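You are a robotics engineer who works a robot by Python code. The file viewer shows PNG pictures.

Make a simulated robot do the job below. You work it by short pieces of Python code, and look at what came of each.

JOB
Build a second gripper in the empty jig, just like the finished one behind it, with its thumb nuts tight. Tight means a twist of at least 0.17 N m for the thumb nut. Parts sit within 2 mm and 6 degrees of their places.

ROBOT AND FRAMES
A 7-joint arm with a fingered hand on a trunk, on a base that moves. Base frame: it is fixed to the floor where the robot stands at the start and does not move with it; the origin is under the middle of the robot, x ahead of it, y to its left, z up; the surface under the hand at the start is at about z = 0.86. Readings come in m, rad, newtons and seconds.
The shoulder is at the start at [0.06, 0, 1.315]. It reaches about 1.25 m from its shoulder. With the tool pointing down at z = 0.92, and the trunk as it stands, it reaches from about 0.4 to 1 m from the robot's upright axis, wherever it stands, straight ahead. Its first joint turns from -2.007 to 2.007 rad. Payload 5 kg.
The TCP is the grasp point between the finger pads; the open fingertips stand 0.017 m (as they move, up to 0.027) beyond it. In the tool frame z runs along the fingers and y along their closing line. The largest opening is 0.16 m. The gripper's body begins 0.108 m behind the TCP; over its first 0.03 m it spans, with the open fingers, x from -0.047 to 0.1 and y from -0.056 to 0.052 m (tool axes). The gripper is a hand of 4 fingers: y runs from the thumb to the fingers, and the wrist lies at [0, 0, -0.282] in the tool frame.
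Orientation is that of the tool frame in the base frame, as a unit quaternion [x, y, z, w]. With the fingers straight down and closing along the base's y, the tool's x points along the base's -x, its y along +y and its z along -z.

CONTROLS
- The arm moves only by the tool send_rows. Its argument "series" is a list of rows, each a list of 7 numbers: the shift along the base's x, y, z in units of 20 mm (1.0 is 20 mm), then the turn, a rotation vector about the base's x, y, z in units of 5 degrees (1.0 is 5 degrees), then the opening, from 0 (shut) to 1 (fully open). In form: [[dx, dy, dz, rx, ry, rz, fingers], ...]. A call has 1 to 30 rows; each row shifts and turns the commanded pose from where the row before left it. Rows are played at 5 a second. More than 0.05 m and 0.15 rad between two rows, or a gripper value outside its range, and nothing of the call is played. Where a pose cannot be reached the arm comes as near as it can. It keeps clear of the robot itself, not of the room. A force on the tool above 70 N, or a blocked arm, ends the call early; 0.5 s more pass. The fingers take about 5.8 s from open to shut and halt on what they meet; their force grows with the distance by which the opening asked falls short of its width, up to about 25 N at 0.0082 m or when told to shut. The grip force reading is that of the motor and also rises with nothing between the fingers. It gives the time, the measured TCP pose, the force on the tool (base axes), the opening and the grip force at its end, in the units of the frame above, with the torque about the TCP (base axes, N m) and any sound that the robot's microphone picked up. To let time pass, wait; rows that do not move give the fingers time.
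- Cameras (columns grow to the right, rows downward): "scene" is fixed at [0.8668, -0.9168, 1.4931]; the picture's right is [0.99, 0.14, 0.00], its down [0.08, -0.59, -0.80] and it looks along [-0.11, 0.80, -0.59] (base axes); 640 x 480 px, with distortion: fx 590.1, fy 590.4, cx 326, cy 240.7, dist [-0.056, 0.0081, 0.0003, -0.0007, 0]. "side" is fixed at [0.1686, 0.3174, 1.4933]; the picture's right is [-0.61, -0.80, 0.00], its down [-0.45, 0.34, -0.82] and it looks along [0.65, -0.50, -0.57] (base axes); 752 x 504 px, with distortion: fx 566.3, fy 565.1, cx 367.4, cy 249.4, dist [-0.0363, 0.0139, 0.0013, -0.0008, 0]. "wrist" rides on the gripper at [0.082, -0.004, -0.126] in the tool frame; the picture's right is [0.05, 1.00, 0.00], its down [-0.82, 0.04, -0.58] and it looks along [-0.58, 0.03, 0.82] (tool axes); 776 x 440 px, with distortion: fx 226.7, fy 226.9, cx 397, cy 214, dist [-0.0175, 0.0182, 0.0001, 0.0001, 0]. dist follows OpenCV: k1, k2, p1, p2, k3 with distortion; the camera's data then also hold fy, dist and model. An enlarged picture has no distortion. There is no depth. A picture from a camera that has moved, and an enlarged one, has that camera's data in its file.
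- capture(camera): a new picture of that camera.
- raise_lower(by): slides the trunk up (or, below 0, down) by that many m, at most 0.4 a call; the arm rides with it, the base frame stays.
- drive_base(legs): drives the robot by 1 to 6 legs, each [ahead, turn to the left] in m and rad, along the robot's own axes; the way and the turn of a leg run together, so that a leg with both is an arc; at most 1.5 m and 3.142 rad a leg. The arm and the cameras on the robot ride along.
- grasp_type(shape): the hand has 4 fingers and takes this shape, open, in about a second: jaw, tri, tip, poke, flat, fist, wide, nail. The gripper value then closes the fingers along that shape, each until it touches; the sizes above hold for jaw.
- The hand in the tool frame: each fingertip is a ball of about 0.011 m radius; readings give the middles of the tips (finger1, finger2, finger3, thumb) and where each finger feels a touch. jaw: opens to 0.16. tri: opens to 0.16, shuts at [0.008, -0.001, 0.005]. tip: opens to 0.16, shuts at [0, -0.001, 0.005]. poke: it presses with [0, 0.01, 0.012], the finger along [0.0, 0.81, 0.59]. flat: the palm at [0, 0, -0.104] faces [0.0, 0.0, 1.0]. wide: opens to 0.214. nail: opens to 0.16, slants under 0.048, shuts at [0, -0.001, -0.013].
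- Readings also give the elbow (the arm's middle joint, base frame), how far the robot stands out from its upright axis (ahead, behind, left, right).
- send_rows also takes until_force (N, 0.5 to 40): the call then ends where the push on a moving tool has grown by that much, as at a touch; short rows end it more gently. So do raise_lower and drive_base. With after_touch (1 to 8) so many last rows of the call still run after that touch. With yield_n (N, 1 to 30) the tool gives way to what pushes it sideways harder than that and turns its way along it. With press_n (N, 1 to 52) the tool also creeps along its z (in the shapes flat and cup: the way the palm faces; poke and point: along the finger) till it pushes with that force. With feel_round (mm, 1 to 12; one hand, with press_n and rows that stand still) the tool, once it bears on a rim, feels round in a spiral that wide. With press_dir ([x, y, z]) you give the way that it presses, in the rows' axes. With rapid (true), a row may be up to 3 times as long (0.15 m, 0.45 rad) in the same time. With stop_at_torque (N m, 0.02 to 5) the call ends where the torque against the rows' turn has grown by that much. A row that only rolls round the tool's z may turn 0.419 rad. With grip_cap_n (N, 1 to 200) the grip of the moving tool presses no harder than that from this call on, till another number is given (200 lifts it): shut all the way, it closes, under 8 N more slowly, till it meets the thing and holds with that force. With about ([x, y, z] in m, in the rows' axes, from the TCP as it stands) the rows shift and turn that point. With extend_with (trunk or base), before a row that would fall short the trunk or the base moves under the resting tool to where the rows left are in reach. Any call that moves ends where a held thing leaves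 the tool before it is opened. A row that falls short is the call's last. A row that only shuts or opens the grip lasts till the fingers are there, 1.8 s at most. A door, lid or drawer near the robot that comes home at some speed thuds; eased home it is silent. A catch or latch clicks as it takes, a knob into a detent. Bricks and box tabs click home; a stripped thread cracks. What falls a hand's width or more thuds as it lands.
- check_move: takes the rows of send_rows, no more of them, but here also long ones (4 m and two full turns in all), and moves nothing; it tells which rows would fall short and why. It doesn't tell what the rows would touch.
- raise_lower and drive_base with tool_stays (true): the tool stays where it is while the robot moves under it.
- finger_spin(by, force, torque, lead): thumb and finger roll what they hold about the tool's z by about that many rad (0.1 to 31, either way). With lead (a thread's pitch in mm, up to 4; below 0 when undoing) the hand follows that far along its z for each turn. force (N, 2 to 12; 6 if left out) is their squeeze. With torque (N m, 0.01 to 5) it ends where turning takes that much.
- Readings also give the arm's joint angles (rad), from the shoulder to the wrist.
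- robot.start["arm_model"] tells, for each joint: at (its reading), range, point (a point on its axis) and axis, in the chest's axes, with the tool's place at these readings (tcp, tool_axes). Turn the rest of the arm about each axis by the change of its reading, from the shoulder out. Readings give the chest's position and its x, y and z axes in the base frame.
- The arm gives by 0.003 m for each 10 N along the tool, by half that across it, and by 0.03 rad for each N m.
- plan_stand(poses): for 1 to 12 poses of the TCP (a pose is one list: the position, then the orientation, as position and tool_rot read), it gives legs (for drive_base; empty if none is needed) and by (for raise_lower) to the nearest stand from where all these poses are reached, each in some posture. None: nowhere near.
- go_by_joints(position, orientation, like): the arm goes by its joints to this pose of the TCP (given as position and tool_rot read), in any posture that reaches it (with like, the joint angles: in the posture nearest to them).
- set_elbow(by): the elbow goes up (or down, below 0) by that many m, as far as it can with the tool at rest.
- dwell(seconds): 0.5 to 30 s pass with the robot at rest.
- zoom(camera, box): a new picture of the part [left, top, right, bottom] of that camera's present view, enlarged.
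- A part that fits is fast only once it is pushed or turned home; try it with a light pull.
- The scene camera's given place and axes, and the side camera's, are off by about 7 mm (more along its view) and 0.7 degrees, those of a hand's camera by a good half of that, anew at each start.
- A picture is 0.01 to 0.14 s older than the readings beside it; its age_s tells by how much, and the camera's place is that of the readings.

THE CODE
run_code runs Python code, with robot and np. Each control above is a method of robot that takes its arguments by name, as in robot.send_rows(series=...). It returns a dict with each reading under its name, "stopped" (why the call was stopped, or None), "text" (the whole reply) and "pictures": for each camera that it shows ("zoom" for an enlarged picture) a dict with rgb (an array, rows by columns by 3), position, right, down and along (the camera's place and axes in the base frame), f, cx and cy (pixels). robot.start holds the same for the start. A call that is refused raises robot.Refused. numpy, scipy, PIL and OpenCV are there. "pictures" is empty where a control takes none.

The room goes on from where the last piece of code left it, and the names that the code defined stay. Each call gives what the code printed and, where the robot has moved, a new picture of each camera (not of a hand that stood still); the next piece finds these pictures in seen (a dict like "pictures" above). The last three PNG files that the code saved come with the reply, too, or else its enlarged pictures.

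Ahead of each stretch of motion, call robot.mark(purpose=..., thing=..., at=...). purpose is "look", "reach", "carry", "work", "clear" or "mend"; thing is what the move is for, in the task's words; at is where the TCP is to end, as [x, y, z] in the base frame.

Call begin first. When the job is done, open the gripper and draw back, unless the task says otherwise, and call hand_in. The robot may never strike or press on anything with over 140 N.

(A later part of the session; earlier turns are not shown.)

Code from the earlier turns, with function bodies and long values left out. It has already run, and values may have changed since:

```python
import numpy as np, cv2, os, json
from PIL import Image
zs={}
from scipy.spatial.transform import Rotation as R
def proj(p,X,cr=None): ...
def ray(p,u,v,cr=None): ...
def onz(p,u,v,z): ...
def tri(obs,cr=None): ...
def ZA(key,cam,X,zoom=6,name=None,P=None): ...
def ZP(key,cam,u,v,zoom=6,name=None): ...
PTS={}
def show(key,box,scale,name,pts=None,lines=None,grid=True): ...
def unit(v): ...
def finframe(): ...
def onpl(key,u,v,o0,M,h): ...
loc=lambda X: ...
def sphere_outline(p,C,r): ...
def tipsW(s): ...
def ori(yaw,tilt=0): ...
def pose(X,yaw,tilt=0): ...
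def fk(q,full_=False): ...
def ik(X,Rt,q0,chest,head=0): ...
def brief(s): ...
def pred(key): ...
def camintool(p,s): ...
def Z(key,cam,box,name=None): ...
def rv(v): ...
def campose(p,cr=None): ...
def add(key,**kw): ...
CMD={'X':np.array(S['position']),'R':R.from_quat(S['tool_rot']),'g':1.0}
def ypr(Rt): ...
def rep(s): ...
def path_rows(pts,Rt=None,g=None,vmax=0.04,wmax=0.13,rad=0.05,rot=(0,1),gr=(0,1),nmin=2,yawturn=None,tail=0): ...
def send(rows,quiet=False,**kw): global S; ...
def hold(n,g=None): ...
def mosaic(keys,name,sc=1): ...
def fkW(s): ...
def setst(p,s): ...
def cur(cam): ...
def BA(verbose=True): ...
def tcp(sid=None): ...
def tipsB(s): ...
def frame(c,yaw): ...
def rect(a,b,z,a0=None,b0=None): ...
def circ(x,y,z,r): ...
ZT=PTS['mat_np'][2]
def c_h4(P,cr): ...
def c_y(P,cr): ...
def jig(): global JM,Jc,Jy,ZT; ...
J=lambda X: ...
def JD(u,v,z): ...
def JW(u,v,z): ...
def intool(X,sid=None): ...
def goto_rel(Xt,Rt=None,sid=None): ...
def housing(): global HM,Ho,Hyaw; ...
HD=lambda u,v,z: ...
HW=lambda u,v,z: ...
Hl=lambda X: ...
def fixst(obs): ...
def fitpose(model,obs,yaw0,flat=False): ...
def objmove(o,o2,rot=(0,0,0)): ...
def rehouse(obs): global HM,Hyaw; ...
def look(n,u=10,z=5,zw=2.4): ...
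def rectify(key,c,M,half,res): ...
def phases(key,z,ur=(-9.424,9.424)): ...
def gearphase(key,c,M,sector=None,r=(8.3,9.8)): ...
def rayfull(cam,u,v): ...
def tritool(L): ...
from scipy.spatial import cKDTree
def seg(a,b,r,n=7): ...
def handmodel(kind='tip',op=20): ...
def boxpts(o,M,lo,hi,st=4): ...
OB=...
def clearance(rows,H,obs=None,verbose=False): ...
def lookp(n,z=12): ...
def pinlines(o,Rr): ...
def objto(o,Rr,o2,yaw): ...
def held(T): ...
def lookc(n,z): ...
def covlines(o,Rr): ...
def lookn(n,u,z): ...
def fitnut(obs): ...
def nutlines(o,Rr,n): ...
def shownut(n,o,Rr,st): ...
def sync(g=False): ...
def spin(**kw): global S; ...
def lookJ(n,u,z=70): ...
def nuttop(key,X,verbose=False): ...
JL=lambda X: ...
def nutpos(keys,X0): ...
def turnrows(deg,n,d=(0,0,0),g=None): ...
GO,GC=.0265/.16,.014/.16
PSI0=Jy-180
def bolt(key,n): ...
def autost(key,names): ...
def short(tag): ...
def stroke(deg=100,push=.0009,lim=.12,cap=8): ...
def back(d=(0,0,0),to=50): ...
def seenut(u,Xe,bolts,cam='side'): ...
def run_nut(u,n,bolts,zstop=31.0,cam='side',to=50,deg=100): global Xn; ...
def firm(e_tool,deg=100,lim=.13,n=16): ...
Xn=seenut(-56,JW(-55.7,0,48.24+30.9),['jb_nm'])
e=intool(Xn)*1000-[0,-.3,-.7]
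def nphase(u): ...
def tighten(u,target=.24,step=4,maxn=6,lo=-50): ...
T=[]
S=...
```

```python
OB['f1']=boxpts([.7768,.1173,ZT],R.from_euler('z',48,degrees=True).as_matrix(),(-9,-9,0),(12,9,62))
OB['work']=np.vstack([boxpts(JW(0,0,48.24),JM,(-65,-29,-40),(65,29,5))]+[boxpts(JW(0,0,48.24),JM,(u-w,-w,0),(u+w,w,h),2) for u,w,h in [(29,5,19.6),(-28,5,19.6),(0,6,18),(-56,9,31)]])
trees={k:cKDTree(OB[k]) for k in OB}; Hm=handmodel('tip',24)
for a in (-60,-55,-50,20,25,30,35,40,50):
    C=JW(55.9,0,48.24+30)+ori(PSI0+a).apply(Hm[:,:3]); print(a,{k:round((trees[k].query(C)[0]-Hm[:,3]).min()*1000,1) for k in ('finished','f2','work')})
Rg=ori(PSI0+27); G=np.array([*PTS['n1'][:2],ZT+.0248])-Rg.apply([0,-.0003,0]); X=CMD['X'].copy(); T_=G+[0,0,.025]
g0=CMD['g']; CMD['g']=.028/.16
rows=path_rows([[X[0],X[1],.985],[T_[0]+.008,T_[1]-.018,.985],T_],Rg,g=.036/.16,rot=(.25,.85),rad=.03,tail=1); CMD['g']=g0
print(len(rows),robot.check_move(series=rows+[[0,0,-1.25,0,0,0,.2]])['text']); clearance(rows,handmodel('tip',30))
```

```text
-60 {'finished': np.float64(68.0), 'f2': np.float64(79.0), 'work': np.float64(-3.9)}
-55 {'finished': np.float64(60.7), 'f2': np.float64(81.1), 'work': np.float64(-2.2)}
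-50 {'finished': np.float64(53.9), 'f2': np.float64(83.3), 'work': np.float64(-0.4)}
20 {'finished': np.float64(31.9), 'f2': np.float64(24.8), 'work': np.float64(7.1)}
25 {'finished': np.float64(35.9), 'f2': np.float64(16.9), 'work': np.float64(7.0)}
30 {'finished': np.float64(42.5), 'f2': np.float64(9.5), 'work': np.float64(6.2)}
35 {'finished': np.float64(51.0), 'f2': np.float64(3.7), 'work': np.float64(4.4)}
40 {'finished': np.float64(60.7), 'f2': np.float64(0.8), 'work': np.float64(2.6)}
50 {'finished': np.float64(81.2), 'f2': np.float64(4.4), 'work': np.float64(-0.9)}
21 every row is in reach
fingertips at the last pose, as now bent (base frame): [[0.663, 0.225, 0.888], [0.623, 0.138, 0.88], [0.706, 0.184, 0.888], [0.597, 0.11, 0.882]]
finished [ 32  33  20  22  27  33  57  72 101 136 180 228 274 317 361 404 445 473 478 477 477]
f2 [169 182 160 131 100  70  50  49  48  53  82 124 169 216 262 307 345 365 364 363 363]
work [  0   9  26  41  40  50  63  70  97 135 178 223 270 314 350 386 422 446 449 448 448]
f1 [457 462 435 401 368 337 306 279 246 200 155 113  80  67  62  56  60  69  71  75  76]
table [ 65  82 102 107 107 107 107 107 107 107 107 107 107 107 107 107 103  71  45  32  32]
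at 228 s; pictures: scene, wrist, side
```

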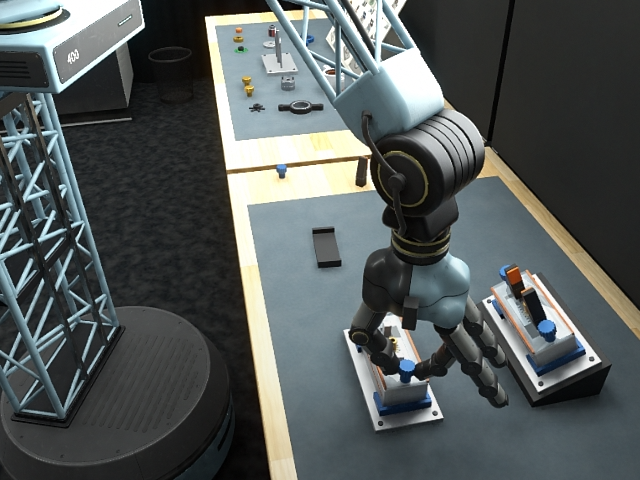

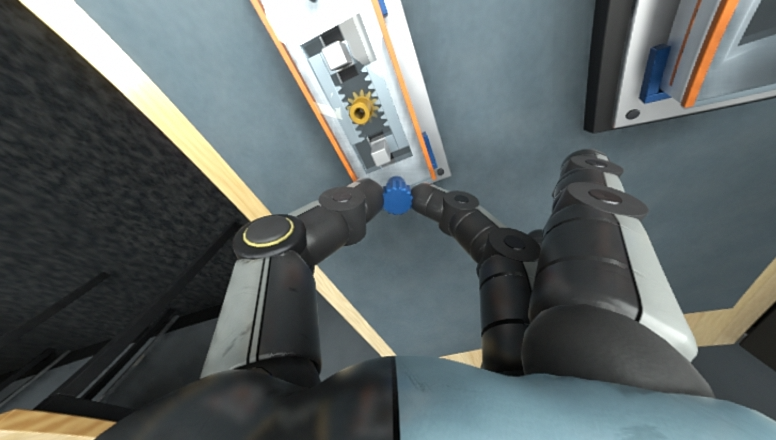

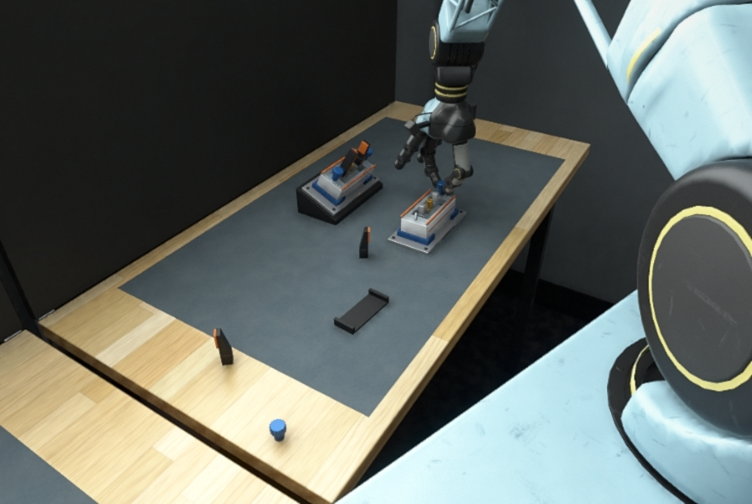

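```python
robot.mark(purpose='clear',thing='thumb nut',at=[X[0],X[1],.985])
send(hold(1,.028/.16),quiet=True)
robot.mark(purpose='reach',thing='second thumb nut',at=G.tolist())
send(rows); S45=S
ZA('w45','wrist',PTS['n1'],4,'a'); pred('w45'); print(nuttop('w45',PTS['n1'])); ZA('d45','side',JW(0,0,55),10,'c'); ZA('s45','scene',JW(0,0,55),5,'b')
```

```text
t 234.5 pos [0.6083, 0.1251, 0.9102] yaw,tilt,roll [-43.18  -0.26   0.02] F [0.4, 0.2, 0.3] T [-0.01, -0.04, -0.01] open 0.0335 grip 0.0 stopped None
   cmd [0.6113 0.125  0.9104] [-42.78   0.     0.  ] q [-0.293, 0.747, 0.002, 2.367, -0.208, 0.026, -0.311]
   tips [[0.0301, 0.125, -0.0151], [-0.0009, 0.0286, 0.0073], [-0.0301, 0.1253, -0.0151], [-0.0001, -0.0307, 0.0044]]
   | joints allow a turn about the tool's z of: [4.887, -3.84]
w45 {'n1': (383.2, 218.3)}
((np.float64(377.0), np.float64(217.6)), np.float64(18.6), np.float64(17.22))
at 234 s; pictures: scene, wrist, side, a.png, c.png, b.png
```

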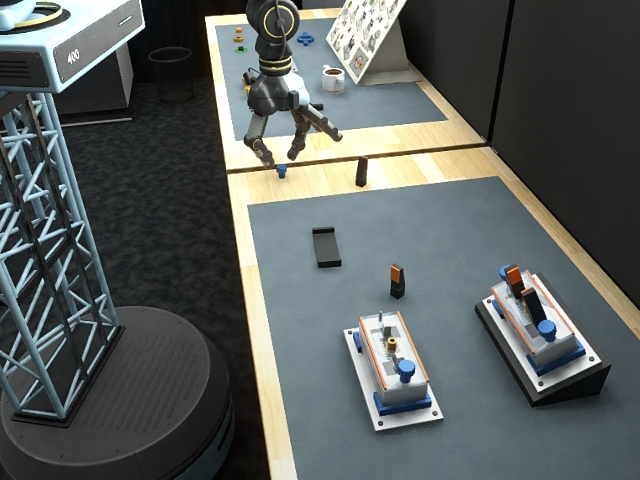

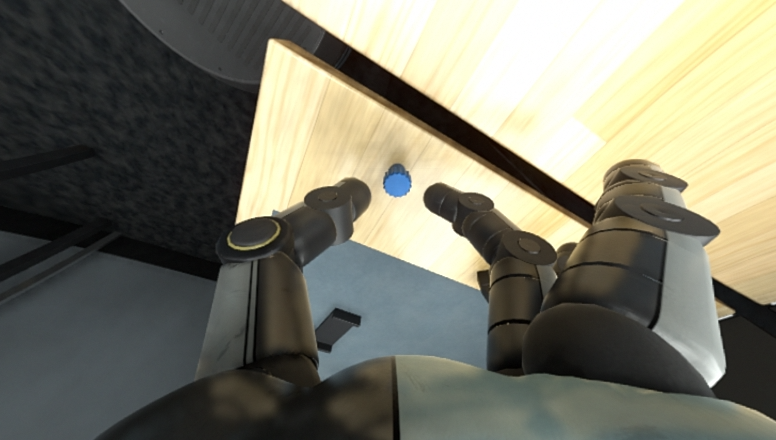

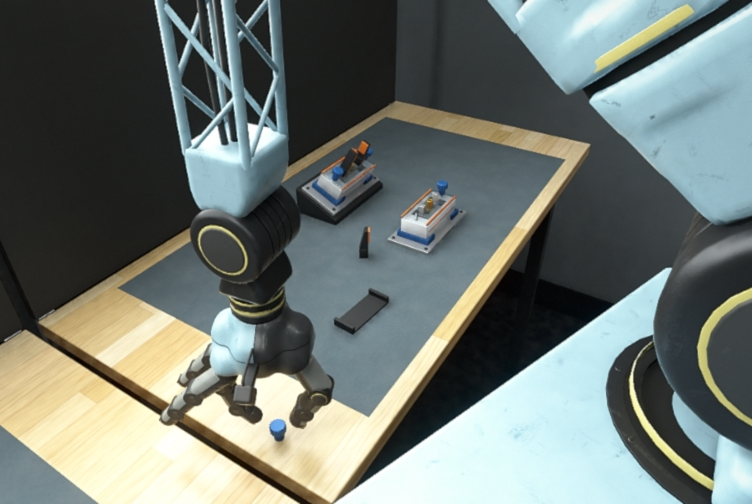

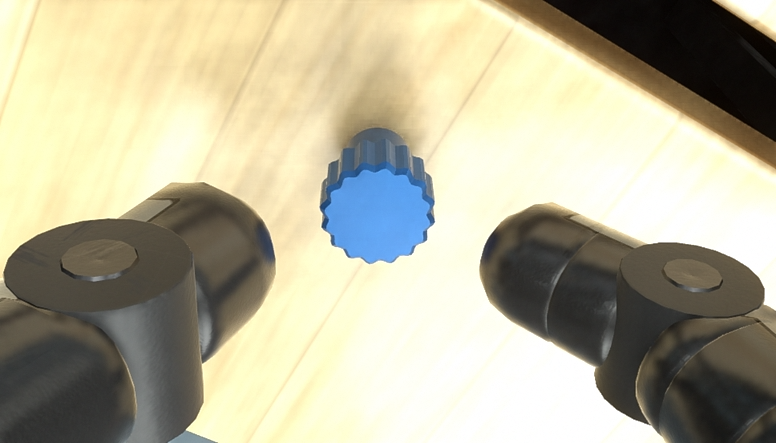

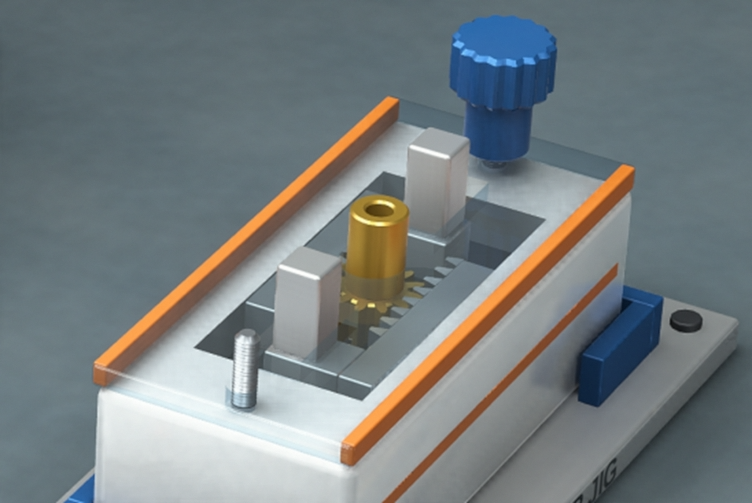

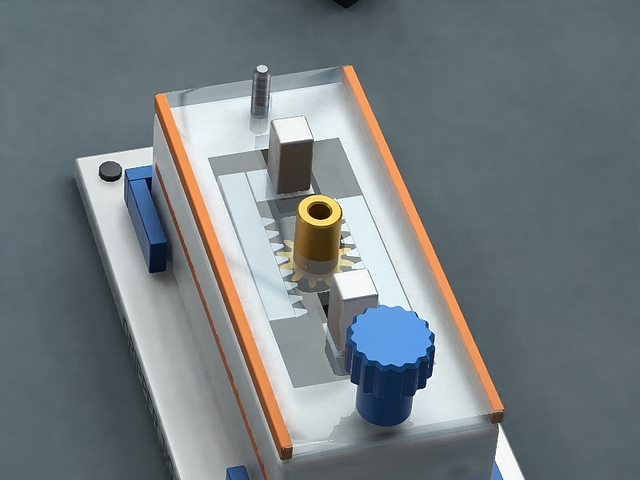

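```python
rehouse({'s45':dict(A=(262.5,68.5),a=(208,156.5),b=(339.5,137),d=(294,388.5)),'d45':dict(A=(246.5,332.5),b=(193,347),c=(382,170),d=(546,218),a=(362,400))})
fixst({'w45':{'n1':nuttop('w45',PTS['n1'])[0]}})
G=np.array([*PTS['n1'][:2],ZT+.0254])-Rg.apply([0,-.0003,0])
Xc,Rc=goto_rel(G,Rg); print(Xc-CMD['X'])
send(path_rows([Xc+[0,0,.012],Xc],g=0.029/.16,vmax=.008,rad=.004,tail=1)); S46=S
ZA('w46','wrist',PTS['n1'],4,'a'); fixst({'w46':{'n1':nuttop('w46',PTS['n1'])[0]}}); e=intool(PTS['n1']); print(e)
if abs(e[0])<.001 and abs(e[1]+.0003)<.0012 and -.003<e[2]<.001:
    send(hold(1,.010/.16)+hold(1,.010/.16),grip_cap_n=8); S47=S; ZA('w47','wrist',PTS['n1'],4,'b')
```

```text
u,v,z [-0.51 -1.25  0.13] rot u,v [-0. -0.] yaw -0.83 sd [0.13 0.09 0.1  0.01 0.01 0.11] rms 0.49 max 1.0
housing in jig [ 0.47 -0.74 48.24] -0.019480379577231588
station [0.82 0.79 0.07] [ 0. -0.  0.] res [0.2 0. ]
[ 0.001  -0.0007 -0.0239]
t 235.8 pos [0.6105, 0.125, 0.8864] yaw,tilt,roll [-43.18  -0.26   0.02] F [0.5, 0.1, 0.4] T [0.0, 0.0, -0.01] open 0.0284 grip 0.1 stopped None
   cmd [0.6123 0.1242 0.8865] [-42.78   0.     0.  ] q [-0.3, 0.805, -0.009, 2.344, -0.208, -0.01, -0.311]
   tips [[0.0301, 0.125, -0.0151], [-0.0006, 0.0251, 0.0069], [-0.0301, 0.1253, -0.0151], [-0.0001, -0.0265, 0.0039]]
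   | joints allow a turn about the tool's z of: [5.061, -5.236]
station [1.3  0.01 0.61] [-0.  0.  0.] res [0.1 0.1]
[ 0.0012 -0.0012  0.0006]
at 236 s; pictures: scene, wrist, side, a.png
```

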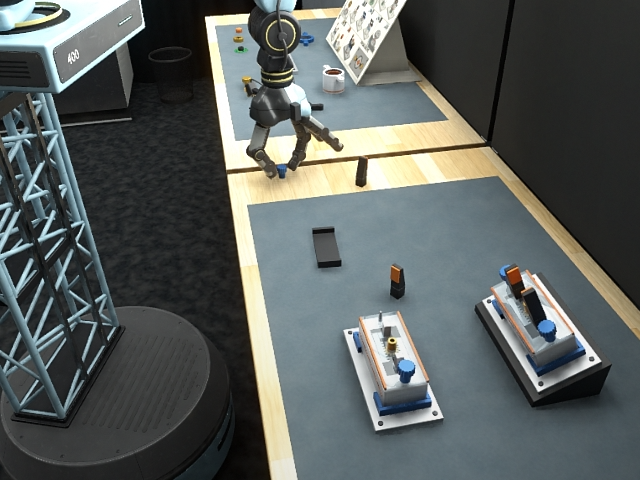

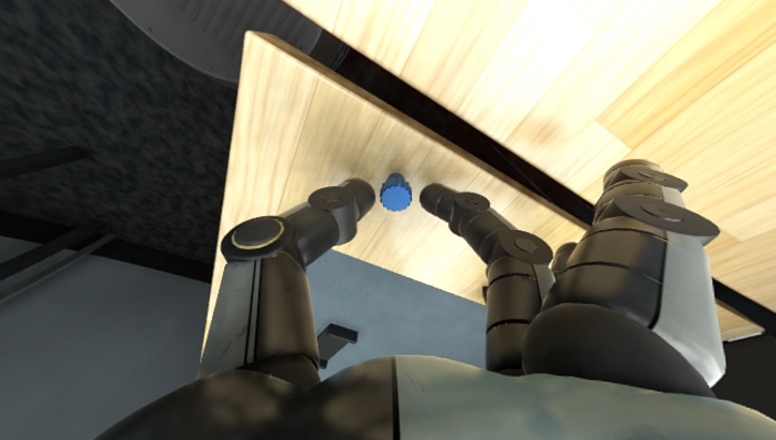

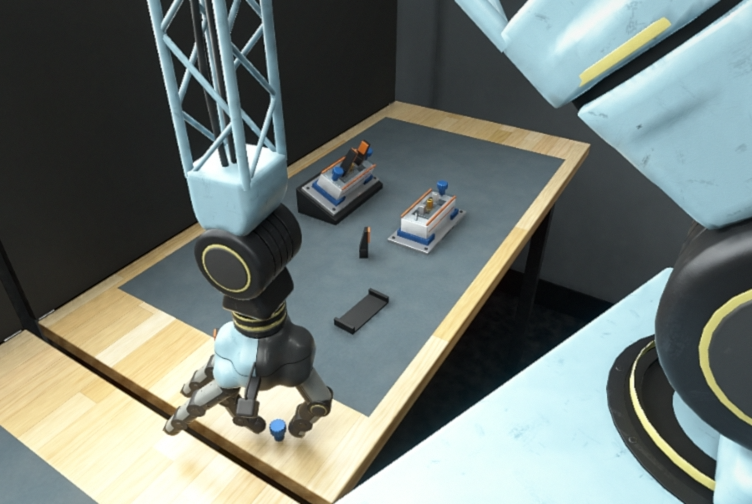

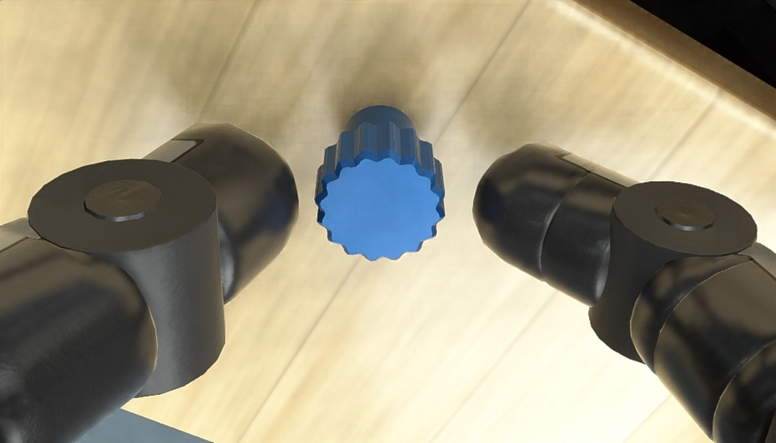

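```python
send(path_rows([CMD['X']+tcp()[1].apply([.0011,-.0008,.0015])],g=.025/.16,nmin=2)+hold(1,.010/.16)+hold(1,.010/.16),grip_cap_n=8); S47=S
assert S['finger_force']>5 and S['opening']>.015
robot.mark(purpose='carry',thing='second thumb nut',at=HW(56,0,33).tolist())
off=np.array(S['position'])-CMD['X']; print(off); off=np.array([-.0005,0,0])
X=CMD['X'].copy(); T_=HW(56,0,22+24.8)-off
rows=path_rows([[X[0],X[1],.975],[T_[0],T_[1],.975],T_],ori(PSI0+27.5),rot=(.2,.85),rad=.05,vmax=.038,tail=2)
clearance(rows,np.vstack([handmodel('tip',20),[[0,0,.018,.008]]]),['f1','f2','finished'])
send(rows); S48=S
ZA('w48','wrist',HW(56,0,22),2.4,'a'); ZA('s48','scene',HW(56,0,26),9,'b'); ZA('d48','side',HW(56,0,26),14,'c'); pred('w48')
```

```text
t 237.5 pos [0.6109, 0.1244, 0.8857] yaw,tilt,roll [-43.07  -0.26   0.02] F [-0.5, -0.8, -0.9] T [-0.03, -0.02, 0.0] open 0.0225 grip 7.9 stopped None
   cmd [0.6109 0.1244 0.885 ] [-42.78   0.     0.  ] q [-0.304, 0.808, -0.01, 2.346, -0.208, -0.016, -0.311]
   tips [[0.0296, 0.1088, -0.002], [0.0004, 0.0171, 0.0048], [-0.0296, 0.109, -0.0036], [-0.0003, -0.0225, 0.0031]]
   | mean force: [0.07, 0.1, -0.06]
   | touch: [-, [0.0005, 0.01, 0.0047], -, [0.0009, -0.012, 0.0029]]
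   | joints allow a turn about the tool's z of: [5.061, -4.014]
[-0.     -0.      0.0007]
f1 [ 75  75  74  60  47  48  57  60  69  90 119 150 184 219 254 290 321 335 335 335]
f2 [355 360 368 353 322 291 255 219 183 148 114  83  56  43  41  37  35  25  25  25]
finished [469 475 482 458 423 388 353 318 284 251 219 188 156 122  88  58  41  37  37  37]
table [ 3 20 49 78 89 89 89 89 89 89 89 89 89 89 89 88 82 70 70 70]
t 241.8 pos [0.8493, -0.3245, 0.957] yaw,tilt,roll [-42.56  -0.26   0.02] F [0.6, 0.2, -0.3] T [0.02, 0.03, 0.0] open 0.0225 grip 7.9 stopped None
   cmd [ 0.8489 -0.3253  0.9556] [-42.28   0.    -0.  ] q [0.637, 0.925, 0.246, 1.609, -0.333, 0.644, -1.044]
   tips [[0.0298, 0.0952, 0.0046], [0.0004, 0.0171, 0.0048], [-0.0308, 0.0957, 0.0055], [-0.0003, -0.0225, 0.0031]]
   | mean force: [0.4, -0.19, -0.62]
   | touch: [-, [0.0013, 0.0095, 0.0049], -, [-0.0003, -0.0115, 0.0028]]
   | joints allow a turn about the tool's z of: [5.061, -2.443]
w48 {'jb_np': (334.2, 46.3), 'jb_fp': (494.2, 142.7), 'jb_nm': (193.2, 342.0), 'pinion': (550.6, 362.2), 'f2_top': (737.4, 21.4), 'fb_np': (757.6, 312.5), 'jb_fm': (320.0, 391.7), 'h5A': (386.4, 253.4), 'h5P': (309.1, 352.1), 'h5a': (312.8, 233.2), 'h5b': (413.8, 281.3), 'h5c': (309.3, 426.4), 'h5d': (222.1, 394.9), 'HA': (386.9, 215.2), 'HB': (257.5, 419.1), 'HP': (316.0, 313.4), 'Ha': (320.6, 201.0), 'Hb': (412.1, 246.9), 'Hc': (315.6, 387.0), 'Hd': (235.7, 355.8), 'NA': (388.0, 214.0), 'NB': (258.2, 418.5), 'NP': (316.8, 312.6), 'Na': (321.5, 199.9), 'Nb': (413.0, 245.9), 'Nc': (316.3, 386.4), 'Nd': (236.4, 355.1)}
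at 242 s; pictures: scene, wrist, side, a.png, b.png, c.png
```

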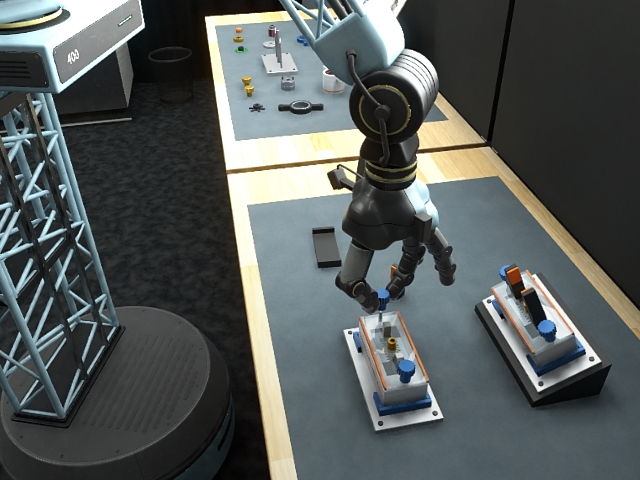

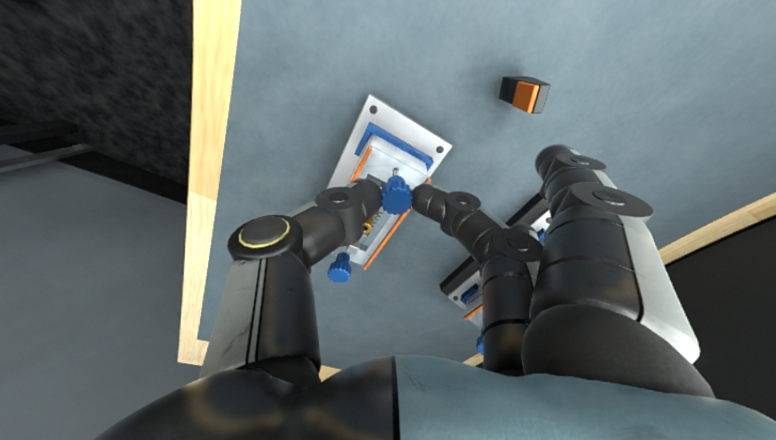

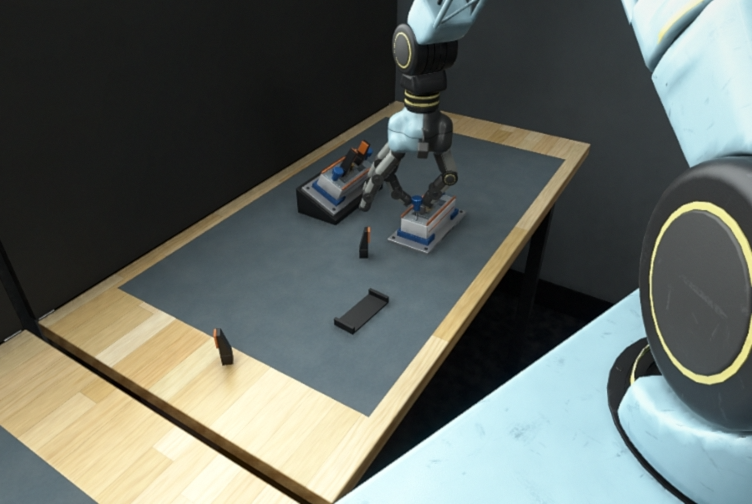

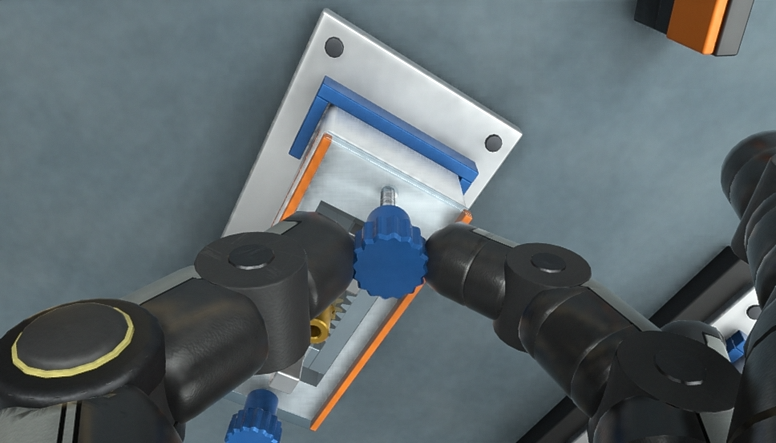

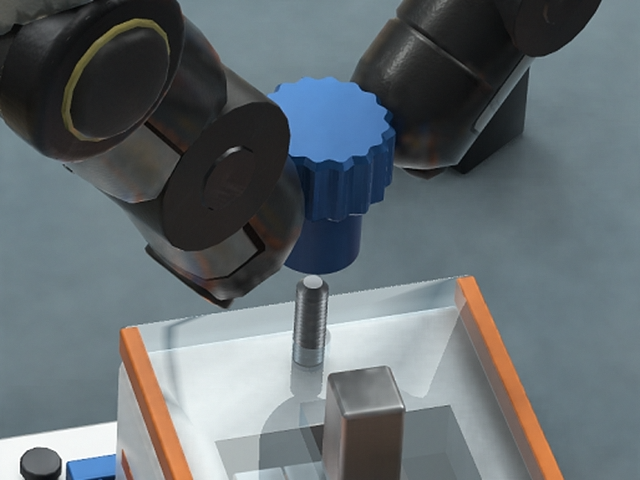

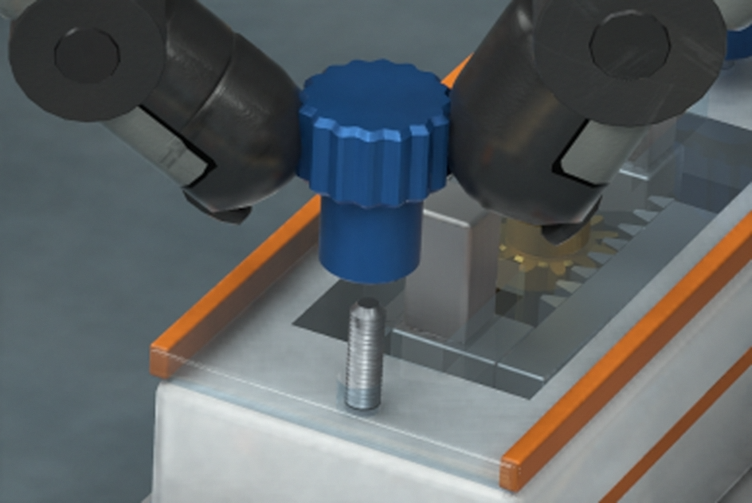

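```python
autost('w48',['jb_np','jb_fp']); Xe=HW(56.5,0,49); tp={k:nuttop(k,Xe)[0] for k in ('s48','d48','w48')}; print(tp)
o,Rr=fitnut({'s48':dict(top=tp['s48'],bot=(315,243)),'d48':dict(top=tp['d48'],bot=(369,258)),'w48':dict(top=tp['w48'])})
sA=tri({'s48':(313,281),'d48':(368.5,303)})[0]; print(Hl(sA),intool(o)); shownut(48,o,Rr,'NA')
```

```text
station [-0.11  0.45  0.13] [0.01 0.   0.  ] res [-0.1 -0.1  0.2  0.1]
{'s48': (np.float64(322.4), np.float64(118.5)), 'd48': (np.float64(376.3), np.float64(94.8)), 'w48': (np.float64(389.0), np.float64(269.4))}
top [56.71 -0.15 50.23] [0.16 0.03 0.14] bot [56.6   0.   24.53] [0.1 0.1] rot u,v [0.34 0.24]
[56.08  0.08 17.02] [ 0.0005 -0.0012  0.0236]
at 242 s; pictures: a.png
```

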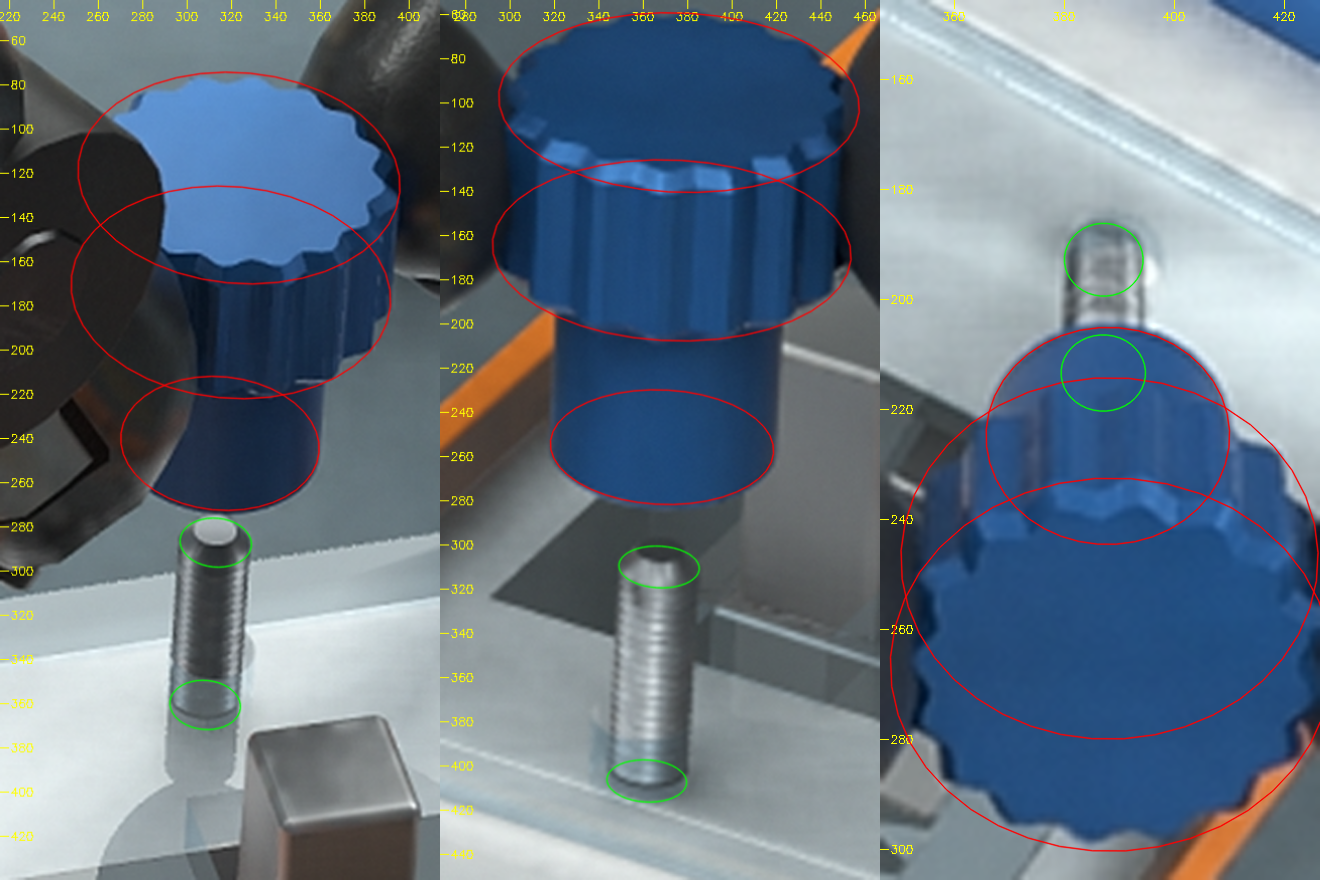

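```python
Xc,Rc=objmove(o,HW(56.1,.05,19))
send(path_rows([Xc+[0,0,.002],Xc-[0,0,.0116]],vmax=.0016,rad=.0007,tail=2),until_force=3); S49=S
ZA('w49','wrist',HW(56,0,22),2.4,'a'); ZA('s49','scene',HW(56,0,22),9,'b'); ZA('d49','side',HW(56,0,22),14,'c')
autost('w49',['jb_np','jb_fp']); Xn=nutpos(['s49','d49','w49'],HW(56,0,34.2)); print(intool(Xn))
```

```text
t 244.8 pos [0.8496, -0.3243, 0.9405] yaw,tilt,roll [-42.56  -0.26   0.02] F [-1.1, 0.8, -0.1] T [0.03, 0.0, -0.01] open 0.0224 grip 7.7 stopped stopped in row 13: the force on the tool changed by as much as was asked; the commanded pose now lies on the row's line, as far along as the tool got
   cmd [ 0.8496 -0.3243  0.9405] [-42.56  -0.26   0.02] q [0.634, 0.949, 0.239, 1.606, -0.339, 0.623, -1.042]
   tips [[0.0298, 0.0952, 0.0046], [0.0004, 0.0171, 0.0048], [-0.0308, 0.0957, 0.0055], [-0.0003, -0.0225, 0.0031]]
   | touch: [-, [0.0016, 0.01, 0.0046], -, [0.0008, -0.0122, 0.0026]]
   | joints allow a turn about the tool's z of: [5.061, -2.443]
   | stopped in row 13: the force on the tool changed by as much as was asked; the commanded pose now lies on the row's line, as far along as the tool got
station [-0.5  -0.25  0.25] [-0.  0. -0.] res [-0.2 -0.2  0.1  0.2]
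nut [56.53 -0.18 34.1 ] [0.2  0.15 0.22] {'s49': (20.8, 12.91), 'd49': (20.0, 11.05), 'w49': (20.9, 10.58)}
[ 0.0006 -0.001  -0.0023]
at 245 s; pictures: scene, wrist, side, a.png, b.png, c.png
```

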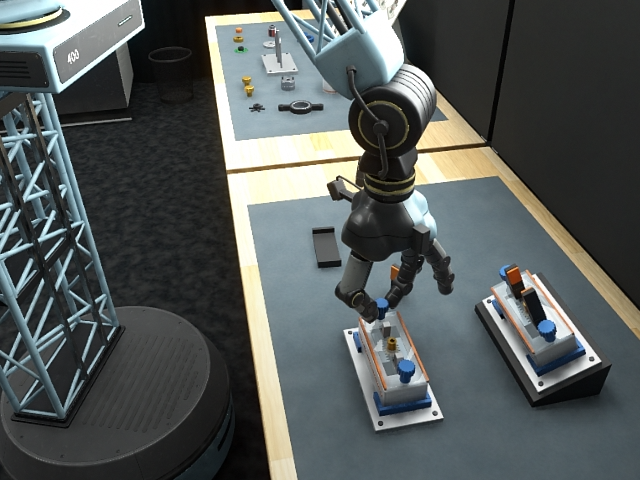

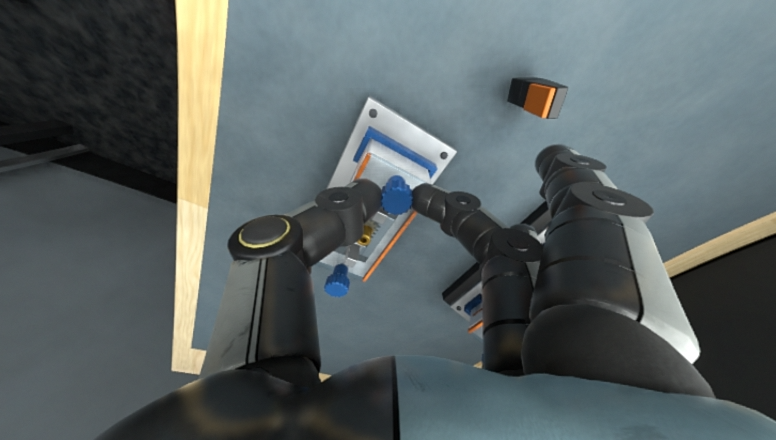

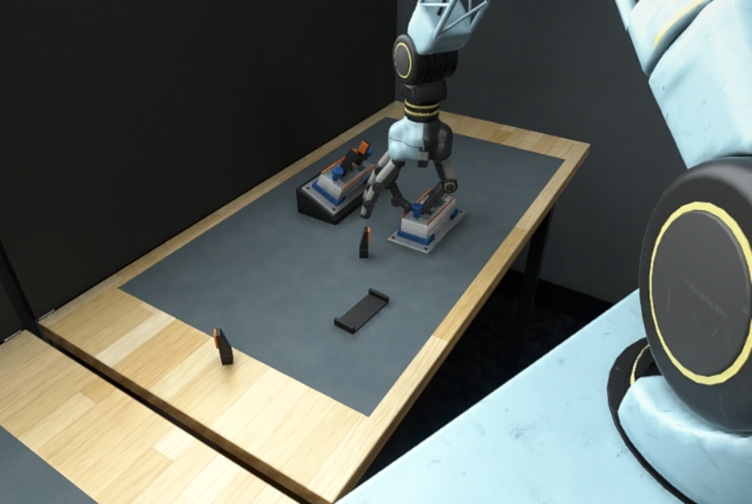

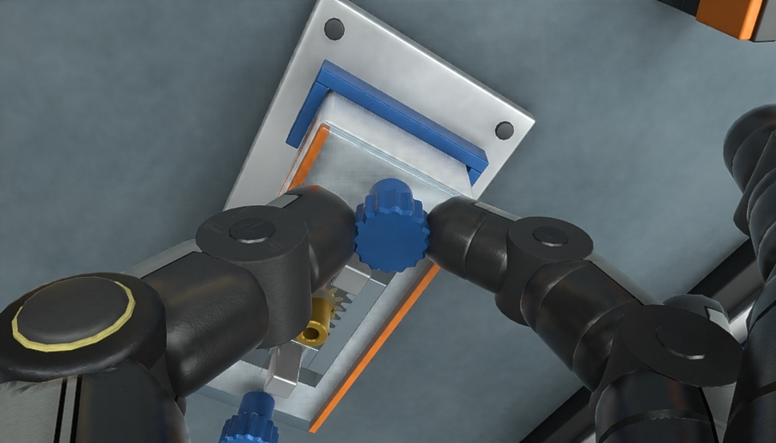

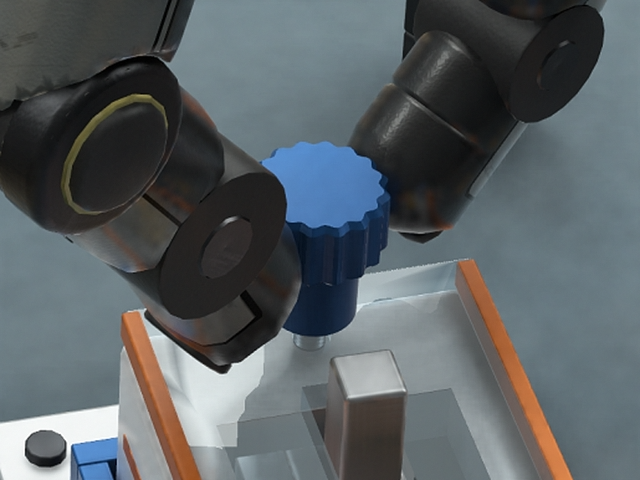

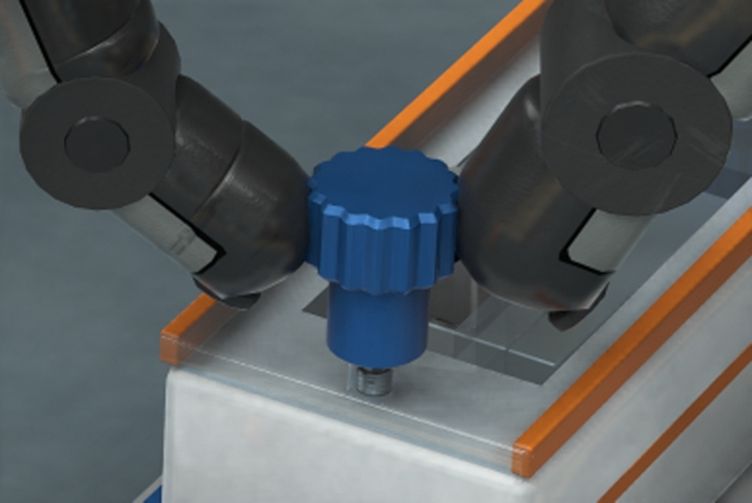

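```python
robot.mark(purpose='work',thing='second thumb nut',at=HW(56,0,30).tolist())
r_=Xn-tcp()[0]; r_[2]=0; d=r_-R.from_euler('z',-75,degrees=True).apply(r_)
send(turnrows(-75,6,d+[0,0,-.0007]),quiet=True,stop_at_torque=.12); short('turn')
assert not S['stopped']
ZA('s50','scene',HW(45,0,22),9,'c')
back(r_*.8-d+[0,0,.0018],to=28); Xn=seenut(56,Xn,['jb_np','jb_fp'])
def stroke(deg=100,push=.0009,lim=.12,cap=8):
    send(hold(1,GC),quiet=True,grip_cap_n=cap)
    send(turnrows(-deg,5,(0,0,-push)),quiet=True,stop_at_torque=lim); short('turn')
    return S['stopped']
if np.linalg.norm(intool(Xn)[:2])<.0018: print(run_nut(56,3,['jb_np','jb_fp'],to=28,deg=78))
Image.fromarray(zs['dn']['rgb']).save('a.png'); Image.fromarray(zs['wn']['rgb']).save('b.png')
```

```text
turn t 246.9 J [56.41 -0.12 32.87] yaw -47.3 F [ 2.4 -0.   3.2] T [-0.01, 0.0, 0.01] open 0.021 grip 8.4  []
back t 248.9 J [56.67 -0.   33.27] yaw 28.2 F [-0.4 -0.   0.1] T [0.02, -0.02, 0.0] open 0.0249 grip 0.1  []
station [0.62 0.81 0.11] [ 0.01 -0.02 -0.08] res [ 1.2 -1.8 -1.   2. ]
nut [56.47  0.09 33.97] [0.3 0.3] {'dn': (14.6, 11.16), 'wn': (15.9, 10.87)}
   in tool [ 0.1 -0.2 -1.7]
turn t 252.1 J [56.27  0.36 31.67] yaw -50.1 F [ 0.3  0.3 -0.7] T [0.0, -0.02, 0.02] open 0.018 grip 7.7  []
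back t 254.6 J [57.4   1.11 34.47] yaw 28.3 F [0.4 0.4 0.7] T [-0.02, 0.01, 0.02] open 0.025 grip 0.1  []
station [ 0.1  -0.52 -0.01] [-0. -0. -0.] res [ 0.1  0.  -0.2  0.1]
nut [56.52 -0.48 33.84] [0.17 0.17] {'dn': (5.1, 11.21), 'wn': (5.4, 10.75)}
   in tool [-1.   1.2 -0.1]
turn t 257.2 J [56.44  0.83 33.77] yaw -50.0 F [-0.4 -2.4  0.5] T [0.01, 0.03, 0.03] open 0.0182 grip 8.2  []
back t 259.7 J [56.37 -1.38 33.97] yaw 28.4 F [ 0.3 -0.1 -0.5] T [0.02, -0.01, -0.02] open 0.0267 grip 0.2  []
station [-0.86 -0.64  0.13] [-0.    0.   -0.01] res [-0.1 -0.5 -0.2  0.5]
nut [55.96  0.32 33.7 ] [0.2 0.2] {'dn': (18.2, 10.81), 'wn': (18.7, 10.78)}
   in tool [ 0.2 -0.4  0. ]
turn t 262.6 J [57.65 -0.79 31.77] yaw -50.1 F [-0.4 -0.8 -0.3] T [-0.03, -0.06, -0.01] open 0.019 grip 8.5  []
back t 265.1 J [55.37 -0.06 34.97] yaw 28.6 F [-0.1  0.1 -0.1] T [0.0, 0.01, 0.02] open 0.0256 grip 0.1  []
station [-0.27  0.14  0.04] [ 0.   -0.   -0.02] res [ 0.3 -0.6 -0.3  0.7]
nut [56.86 -0.17 33.74] [0.06 0.06] {'dn': (8.4, 11.26), 'wn': (9.7, 10.73)}
   in tool [0.7 0.3 0.4]
None
at 265 s; pictures: scene, wrist, side, c.png, a.png, b.png
```

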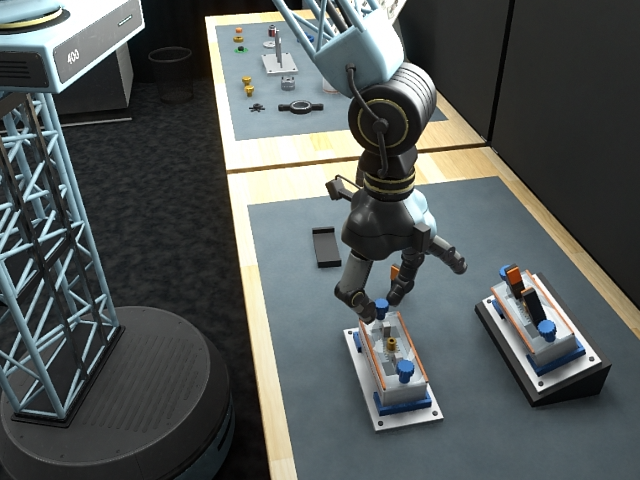

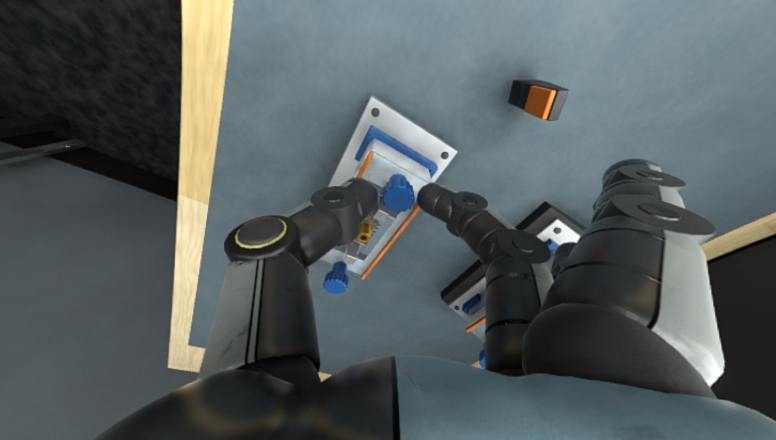

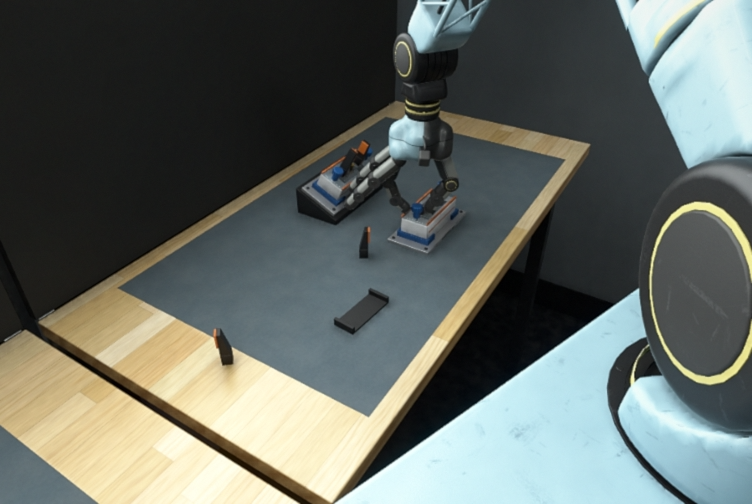

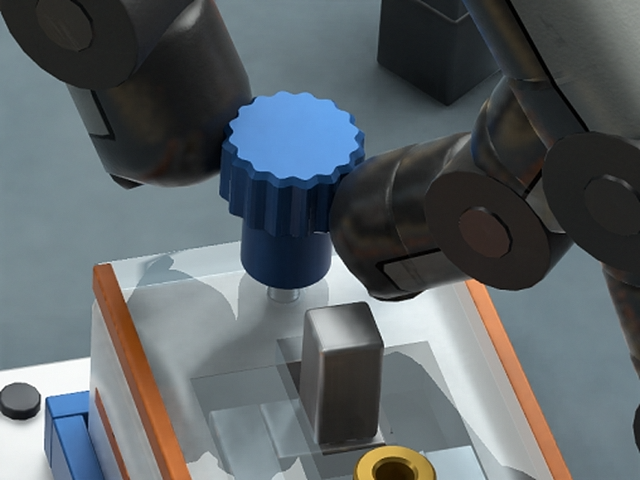

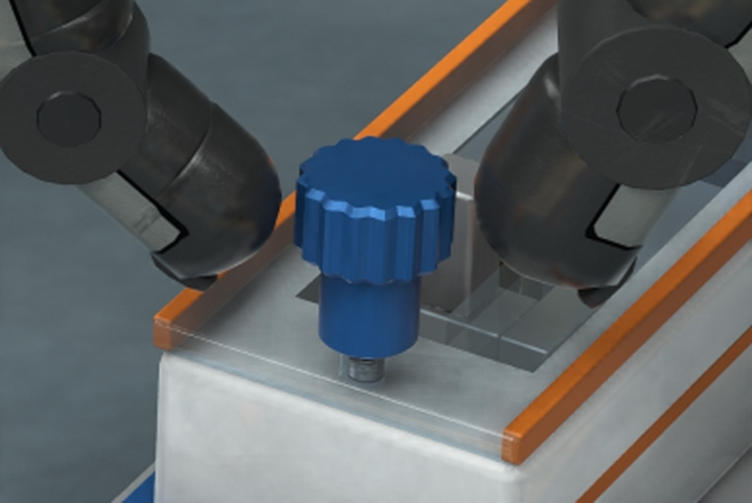

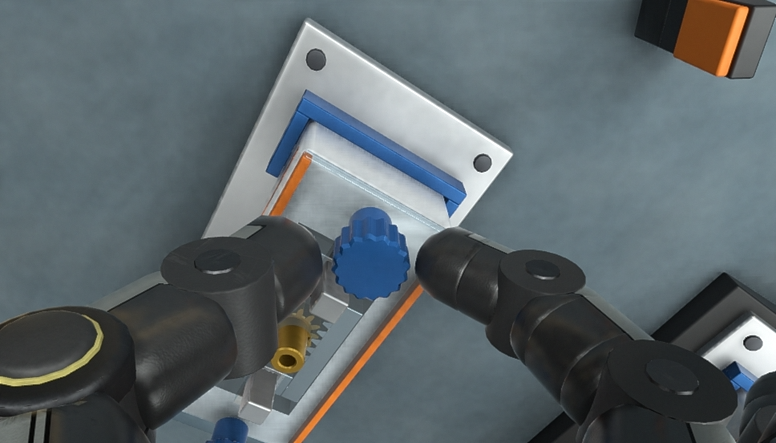

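```python
print(run_nut(56,9,['jb_np','jb_fp'],to=28,deg=78))
Image.fromarray(zs['dn']['rgb']).save('a.png')
```

```text
turn t 267.7 J [56.03  0.02 34.07] yaw -50.5 F [ 0.4  1.2 -0.5] T [-0.01, 0.0, 0.05] open 0.0192 grip 8.3  []
back t 270.2 J [58.08 -1.38 33.77] yaw 28.6 F [ 0.1 -0.3  0.2] T [0.03, -0.01, -0.01] open 0.026 grip 0.1  []
station [-0.24 -1.07  0.25] [-0.01  0.   -0.01] res [-0.1 -0.2 -0.2  0.4]
nut [56.72 -0.65 33.51] [0.2 0.2] {'dn': (21.6, 11.09), 'wn': (0.2, 10.67)}
   in tool [0.  0.3 0. ]
turn t 272.9 J [55.96 -0.49 33.17] yaw -50.2 F [0.8 0.  0.8] T [-0.01, -0.03, 0.02] open 0.0197 grip 7.7  []
back t 275.2 J [56.49 -0.47 33.67] yaw 28.4 F [-0.4  0.4  0.3] T [0.0, 0.02, 0.0] open 0.0265 grip 0.1  []
station [-0.24  0.05  0.21] [ 0.  0. -0.] res [-0.1 -0.2  0.1  0.2]
nut [56.48 -0.76 33.19] [0.17 0.17] {'dn': (12.4, 11.14), 'wn': (13.3, 10.42)}
   in tool [-0. -0.  0.]
turn t 278.0 J [57.87 -1.08 33.07] yaw -50.1 F [-1.3  0.4 -0.4] T [-0.02, -0.05, 0.03] open 0.019 grip 7.7  []
back t 280.5 J [57.98 -1.66 33.57] yaw 28.4 F [-0.5 -0.8  0.2] T [-0.02, 0.0, 0.02] open 0.0259 grip 0.0  []
station [-0.3  -0.65  0.12] [-0.    0.   -0.01] res [-0.  -0.2 -0.2  0.3]
nut [56.54 -0.71 33.04] [0.18 0.18] {'dn': (2.4, 11.09), 'wn': (3.4, 10.78)}
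   in tool [-0.5 -0.6  0.5]
turn t 283.3 J [56.64  0.22 32.97] yaw -50.1 F [-2.3  0.7 -0.1] T [-0.03, -0.01, 0.07] open 0.0194 grip 7.9  []
back t 286.0 J [57.41 -0.59 33.07] yaw 28.2 F [-0.7 -0.7 -0.1] T [0.03, 0.01, 0.03] open 0.0265 grip 0.1  []
station [-0.24  0.7  -0.02] [0.01 0.   0.01] res [-0.1  0.   0.3 -0.2]
nut [56.61 -0.08 32.8 ] [0.07 0.07] {'dn': (15.9, 11.07), 'wn': (16.3, 10.7)}
   in tool [-0.4 -0.9  0.4]
turn t 288.7 J [56.94 -0.42 32.67] yaw -50.1 F [-3.4  1.4 -0.2] T [-0.04, -0.01, 0.03] open 0.0185 grip 8.6  []
back t 291.0 J [57.07 -0.36 32.87] yaw 28.4 F [-0.3  0.  -0.1] T [-0.01, 0.05, 0.0] open 0.0268 grip 0.0  []
station [-0.79 -0.66  0.22] [-0.    0.01 -0.  ] res [-0.3 -0.3  0.   0.3]
nut [56.7  -0.11 32.7 ] [0.19 0.19] {'dn': (7.8, 11.27), 'wn': (8.5, 10.88)}
   in tool [ 0.2  0.5 -0.3]
turn t 293.9 J [56.36 -0.85 31.37] yaw -50.1 F [-2.4 -0.5 -0.1] T [0.06, -0.03, 0.0] open 0.0208 grip 7.7  []
back t 296.0 J [57.29 -2.36 32.37] yaw 28.3 F [-0.6 -0.6 -0.5] T [-0.04, 0.0, 0.0] open 0.0274 grip 0.2  []
station [-0.32 -0.4   0.06] [-0.    0.   -0.01] res [ 0.  -0.2 -0.2  0.3]
nut [56.64 -0.35 32.48] [0.22 0.22] {'dn': (20.7, 11.24), 'wn': (21.8, 10.99)}
   in tool [ 0.4 -1.   0.2]
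turn t 298.8 J [56.34 -2.33 32.67] yaw -50.6 F [-2.1  0.7 -0.1] T [-0.02, 0.04, 0.03] open 0.0211 grip 7.8  []
back t 300.9 J [55.71 -0.29 32.37] yaw 28.6 F [0.3 0.3 0.5] T [-0.02, -0.01, 0.04] open 0.0272 grip 0.1  []
station [-0.34  1.09  0.18] [ 0.01  0.   -0.  ] res [-0.1 -0.3  0.3  0.1]
nut [56.99 -0.06 32.5 ] [0.15 0.15] {'dn': (10.2, 11.29), 'wn': (11.5, 10.97)}
   in tool [ 0.6 -0.2 -0.7]
turn t 303.6 J [57.44 -0.5  30.97] yaw -50.2 F [ 1.2  0.2 -0.4] T [0.02, 0.03, 0.02] open 0.0211 grip 7.8  []
back t 305.9 J [57.58 -1.3  32.37] yaw 28.3 F [ 0.7  0.7 -0.5] T [-0.04, 0.04, -0.02] open 0.0257 grip 0.0  []
station [-0.98 -1.14  0.26] [-0.01  0.01 -0.  ] res [-0.4 -0.2 -0.   0.3]
nut [56.63 -0.68 32.33] [0.21 0.21] {'dn': (1.1, 11.17), 'wn': (2.2, 10.53)}
   in tool [-0.   0.4 -0.4]
turn t 308.7 J [57.77 -1.05 31.97] yaw -50.2 F [-1.5  0.5 -1.4] T [0.01, -0.04, 0.01] open 0.0184 grip 8.1  []
back t 311.2 J [57.   -1.4  32.47] yaw 28.6 F [0.2 0.6 0.6] T [-0.02, 0.0, -0.01] open 0.0252 grip 0.1  []
station [-0.47  0.62 -0.2 ] [ 0.01 -0.   -0.03] res [ 0.5 -0.8 -0.5  0.7]
nut [56.61 -0.23 31.9 ] [0.19 0.19] {'dn': (15.7, 11.22), 'wn': (17.0, 10.65)}
   in tool [-0.6 -1.  -0.2]
None
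at 311 s; pictures: scene, wrist, side, a.png
```

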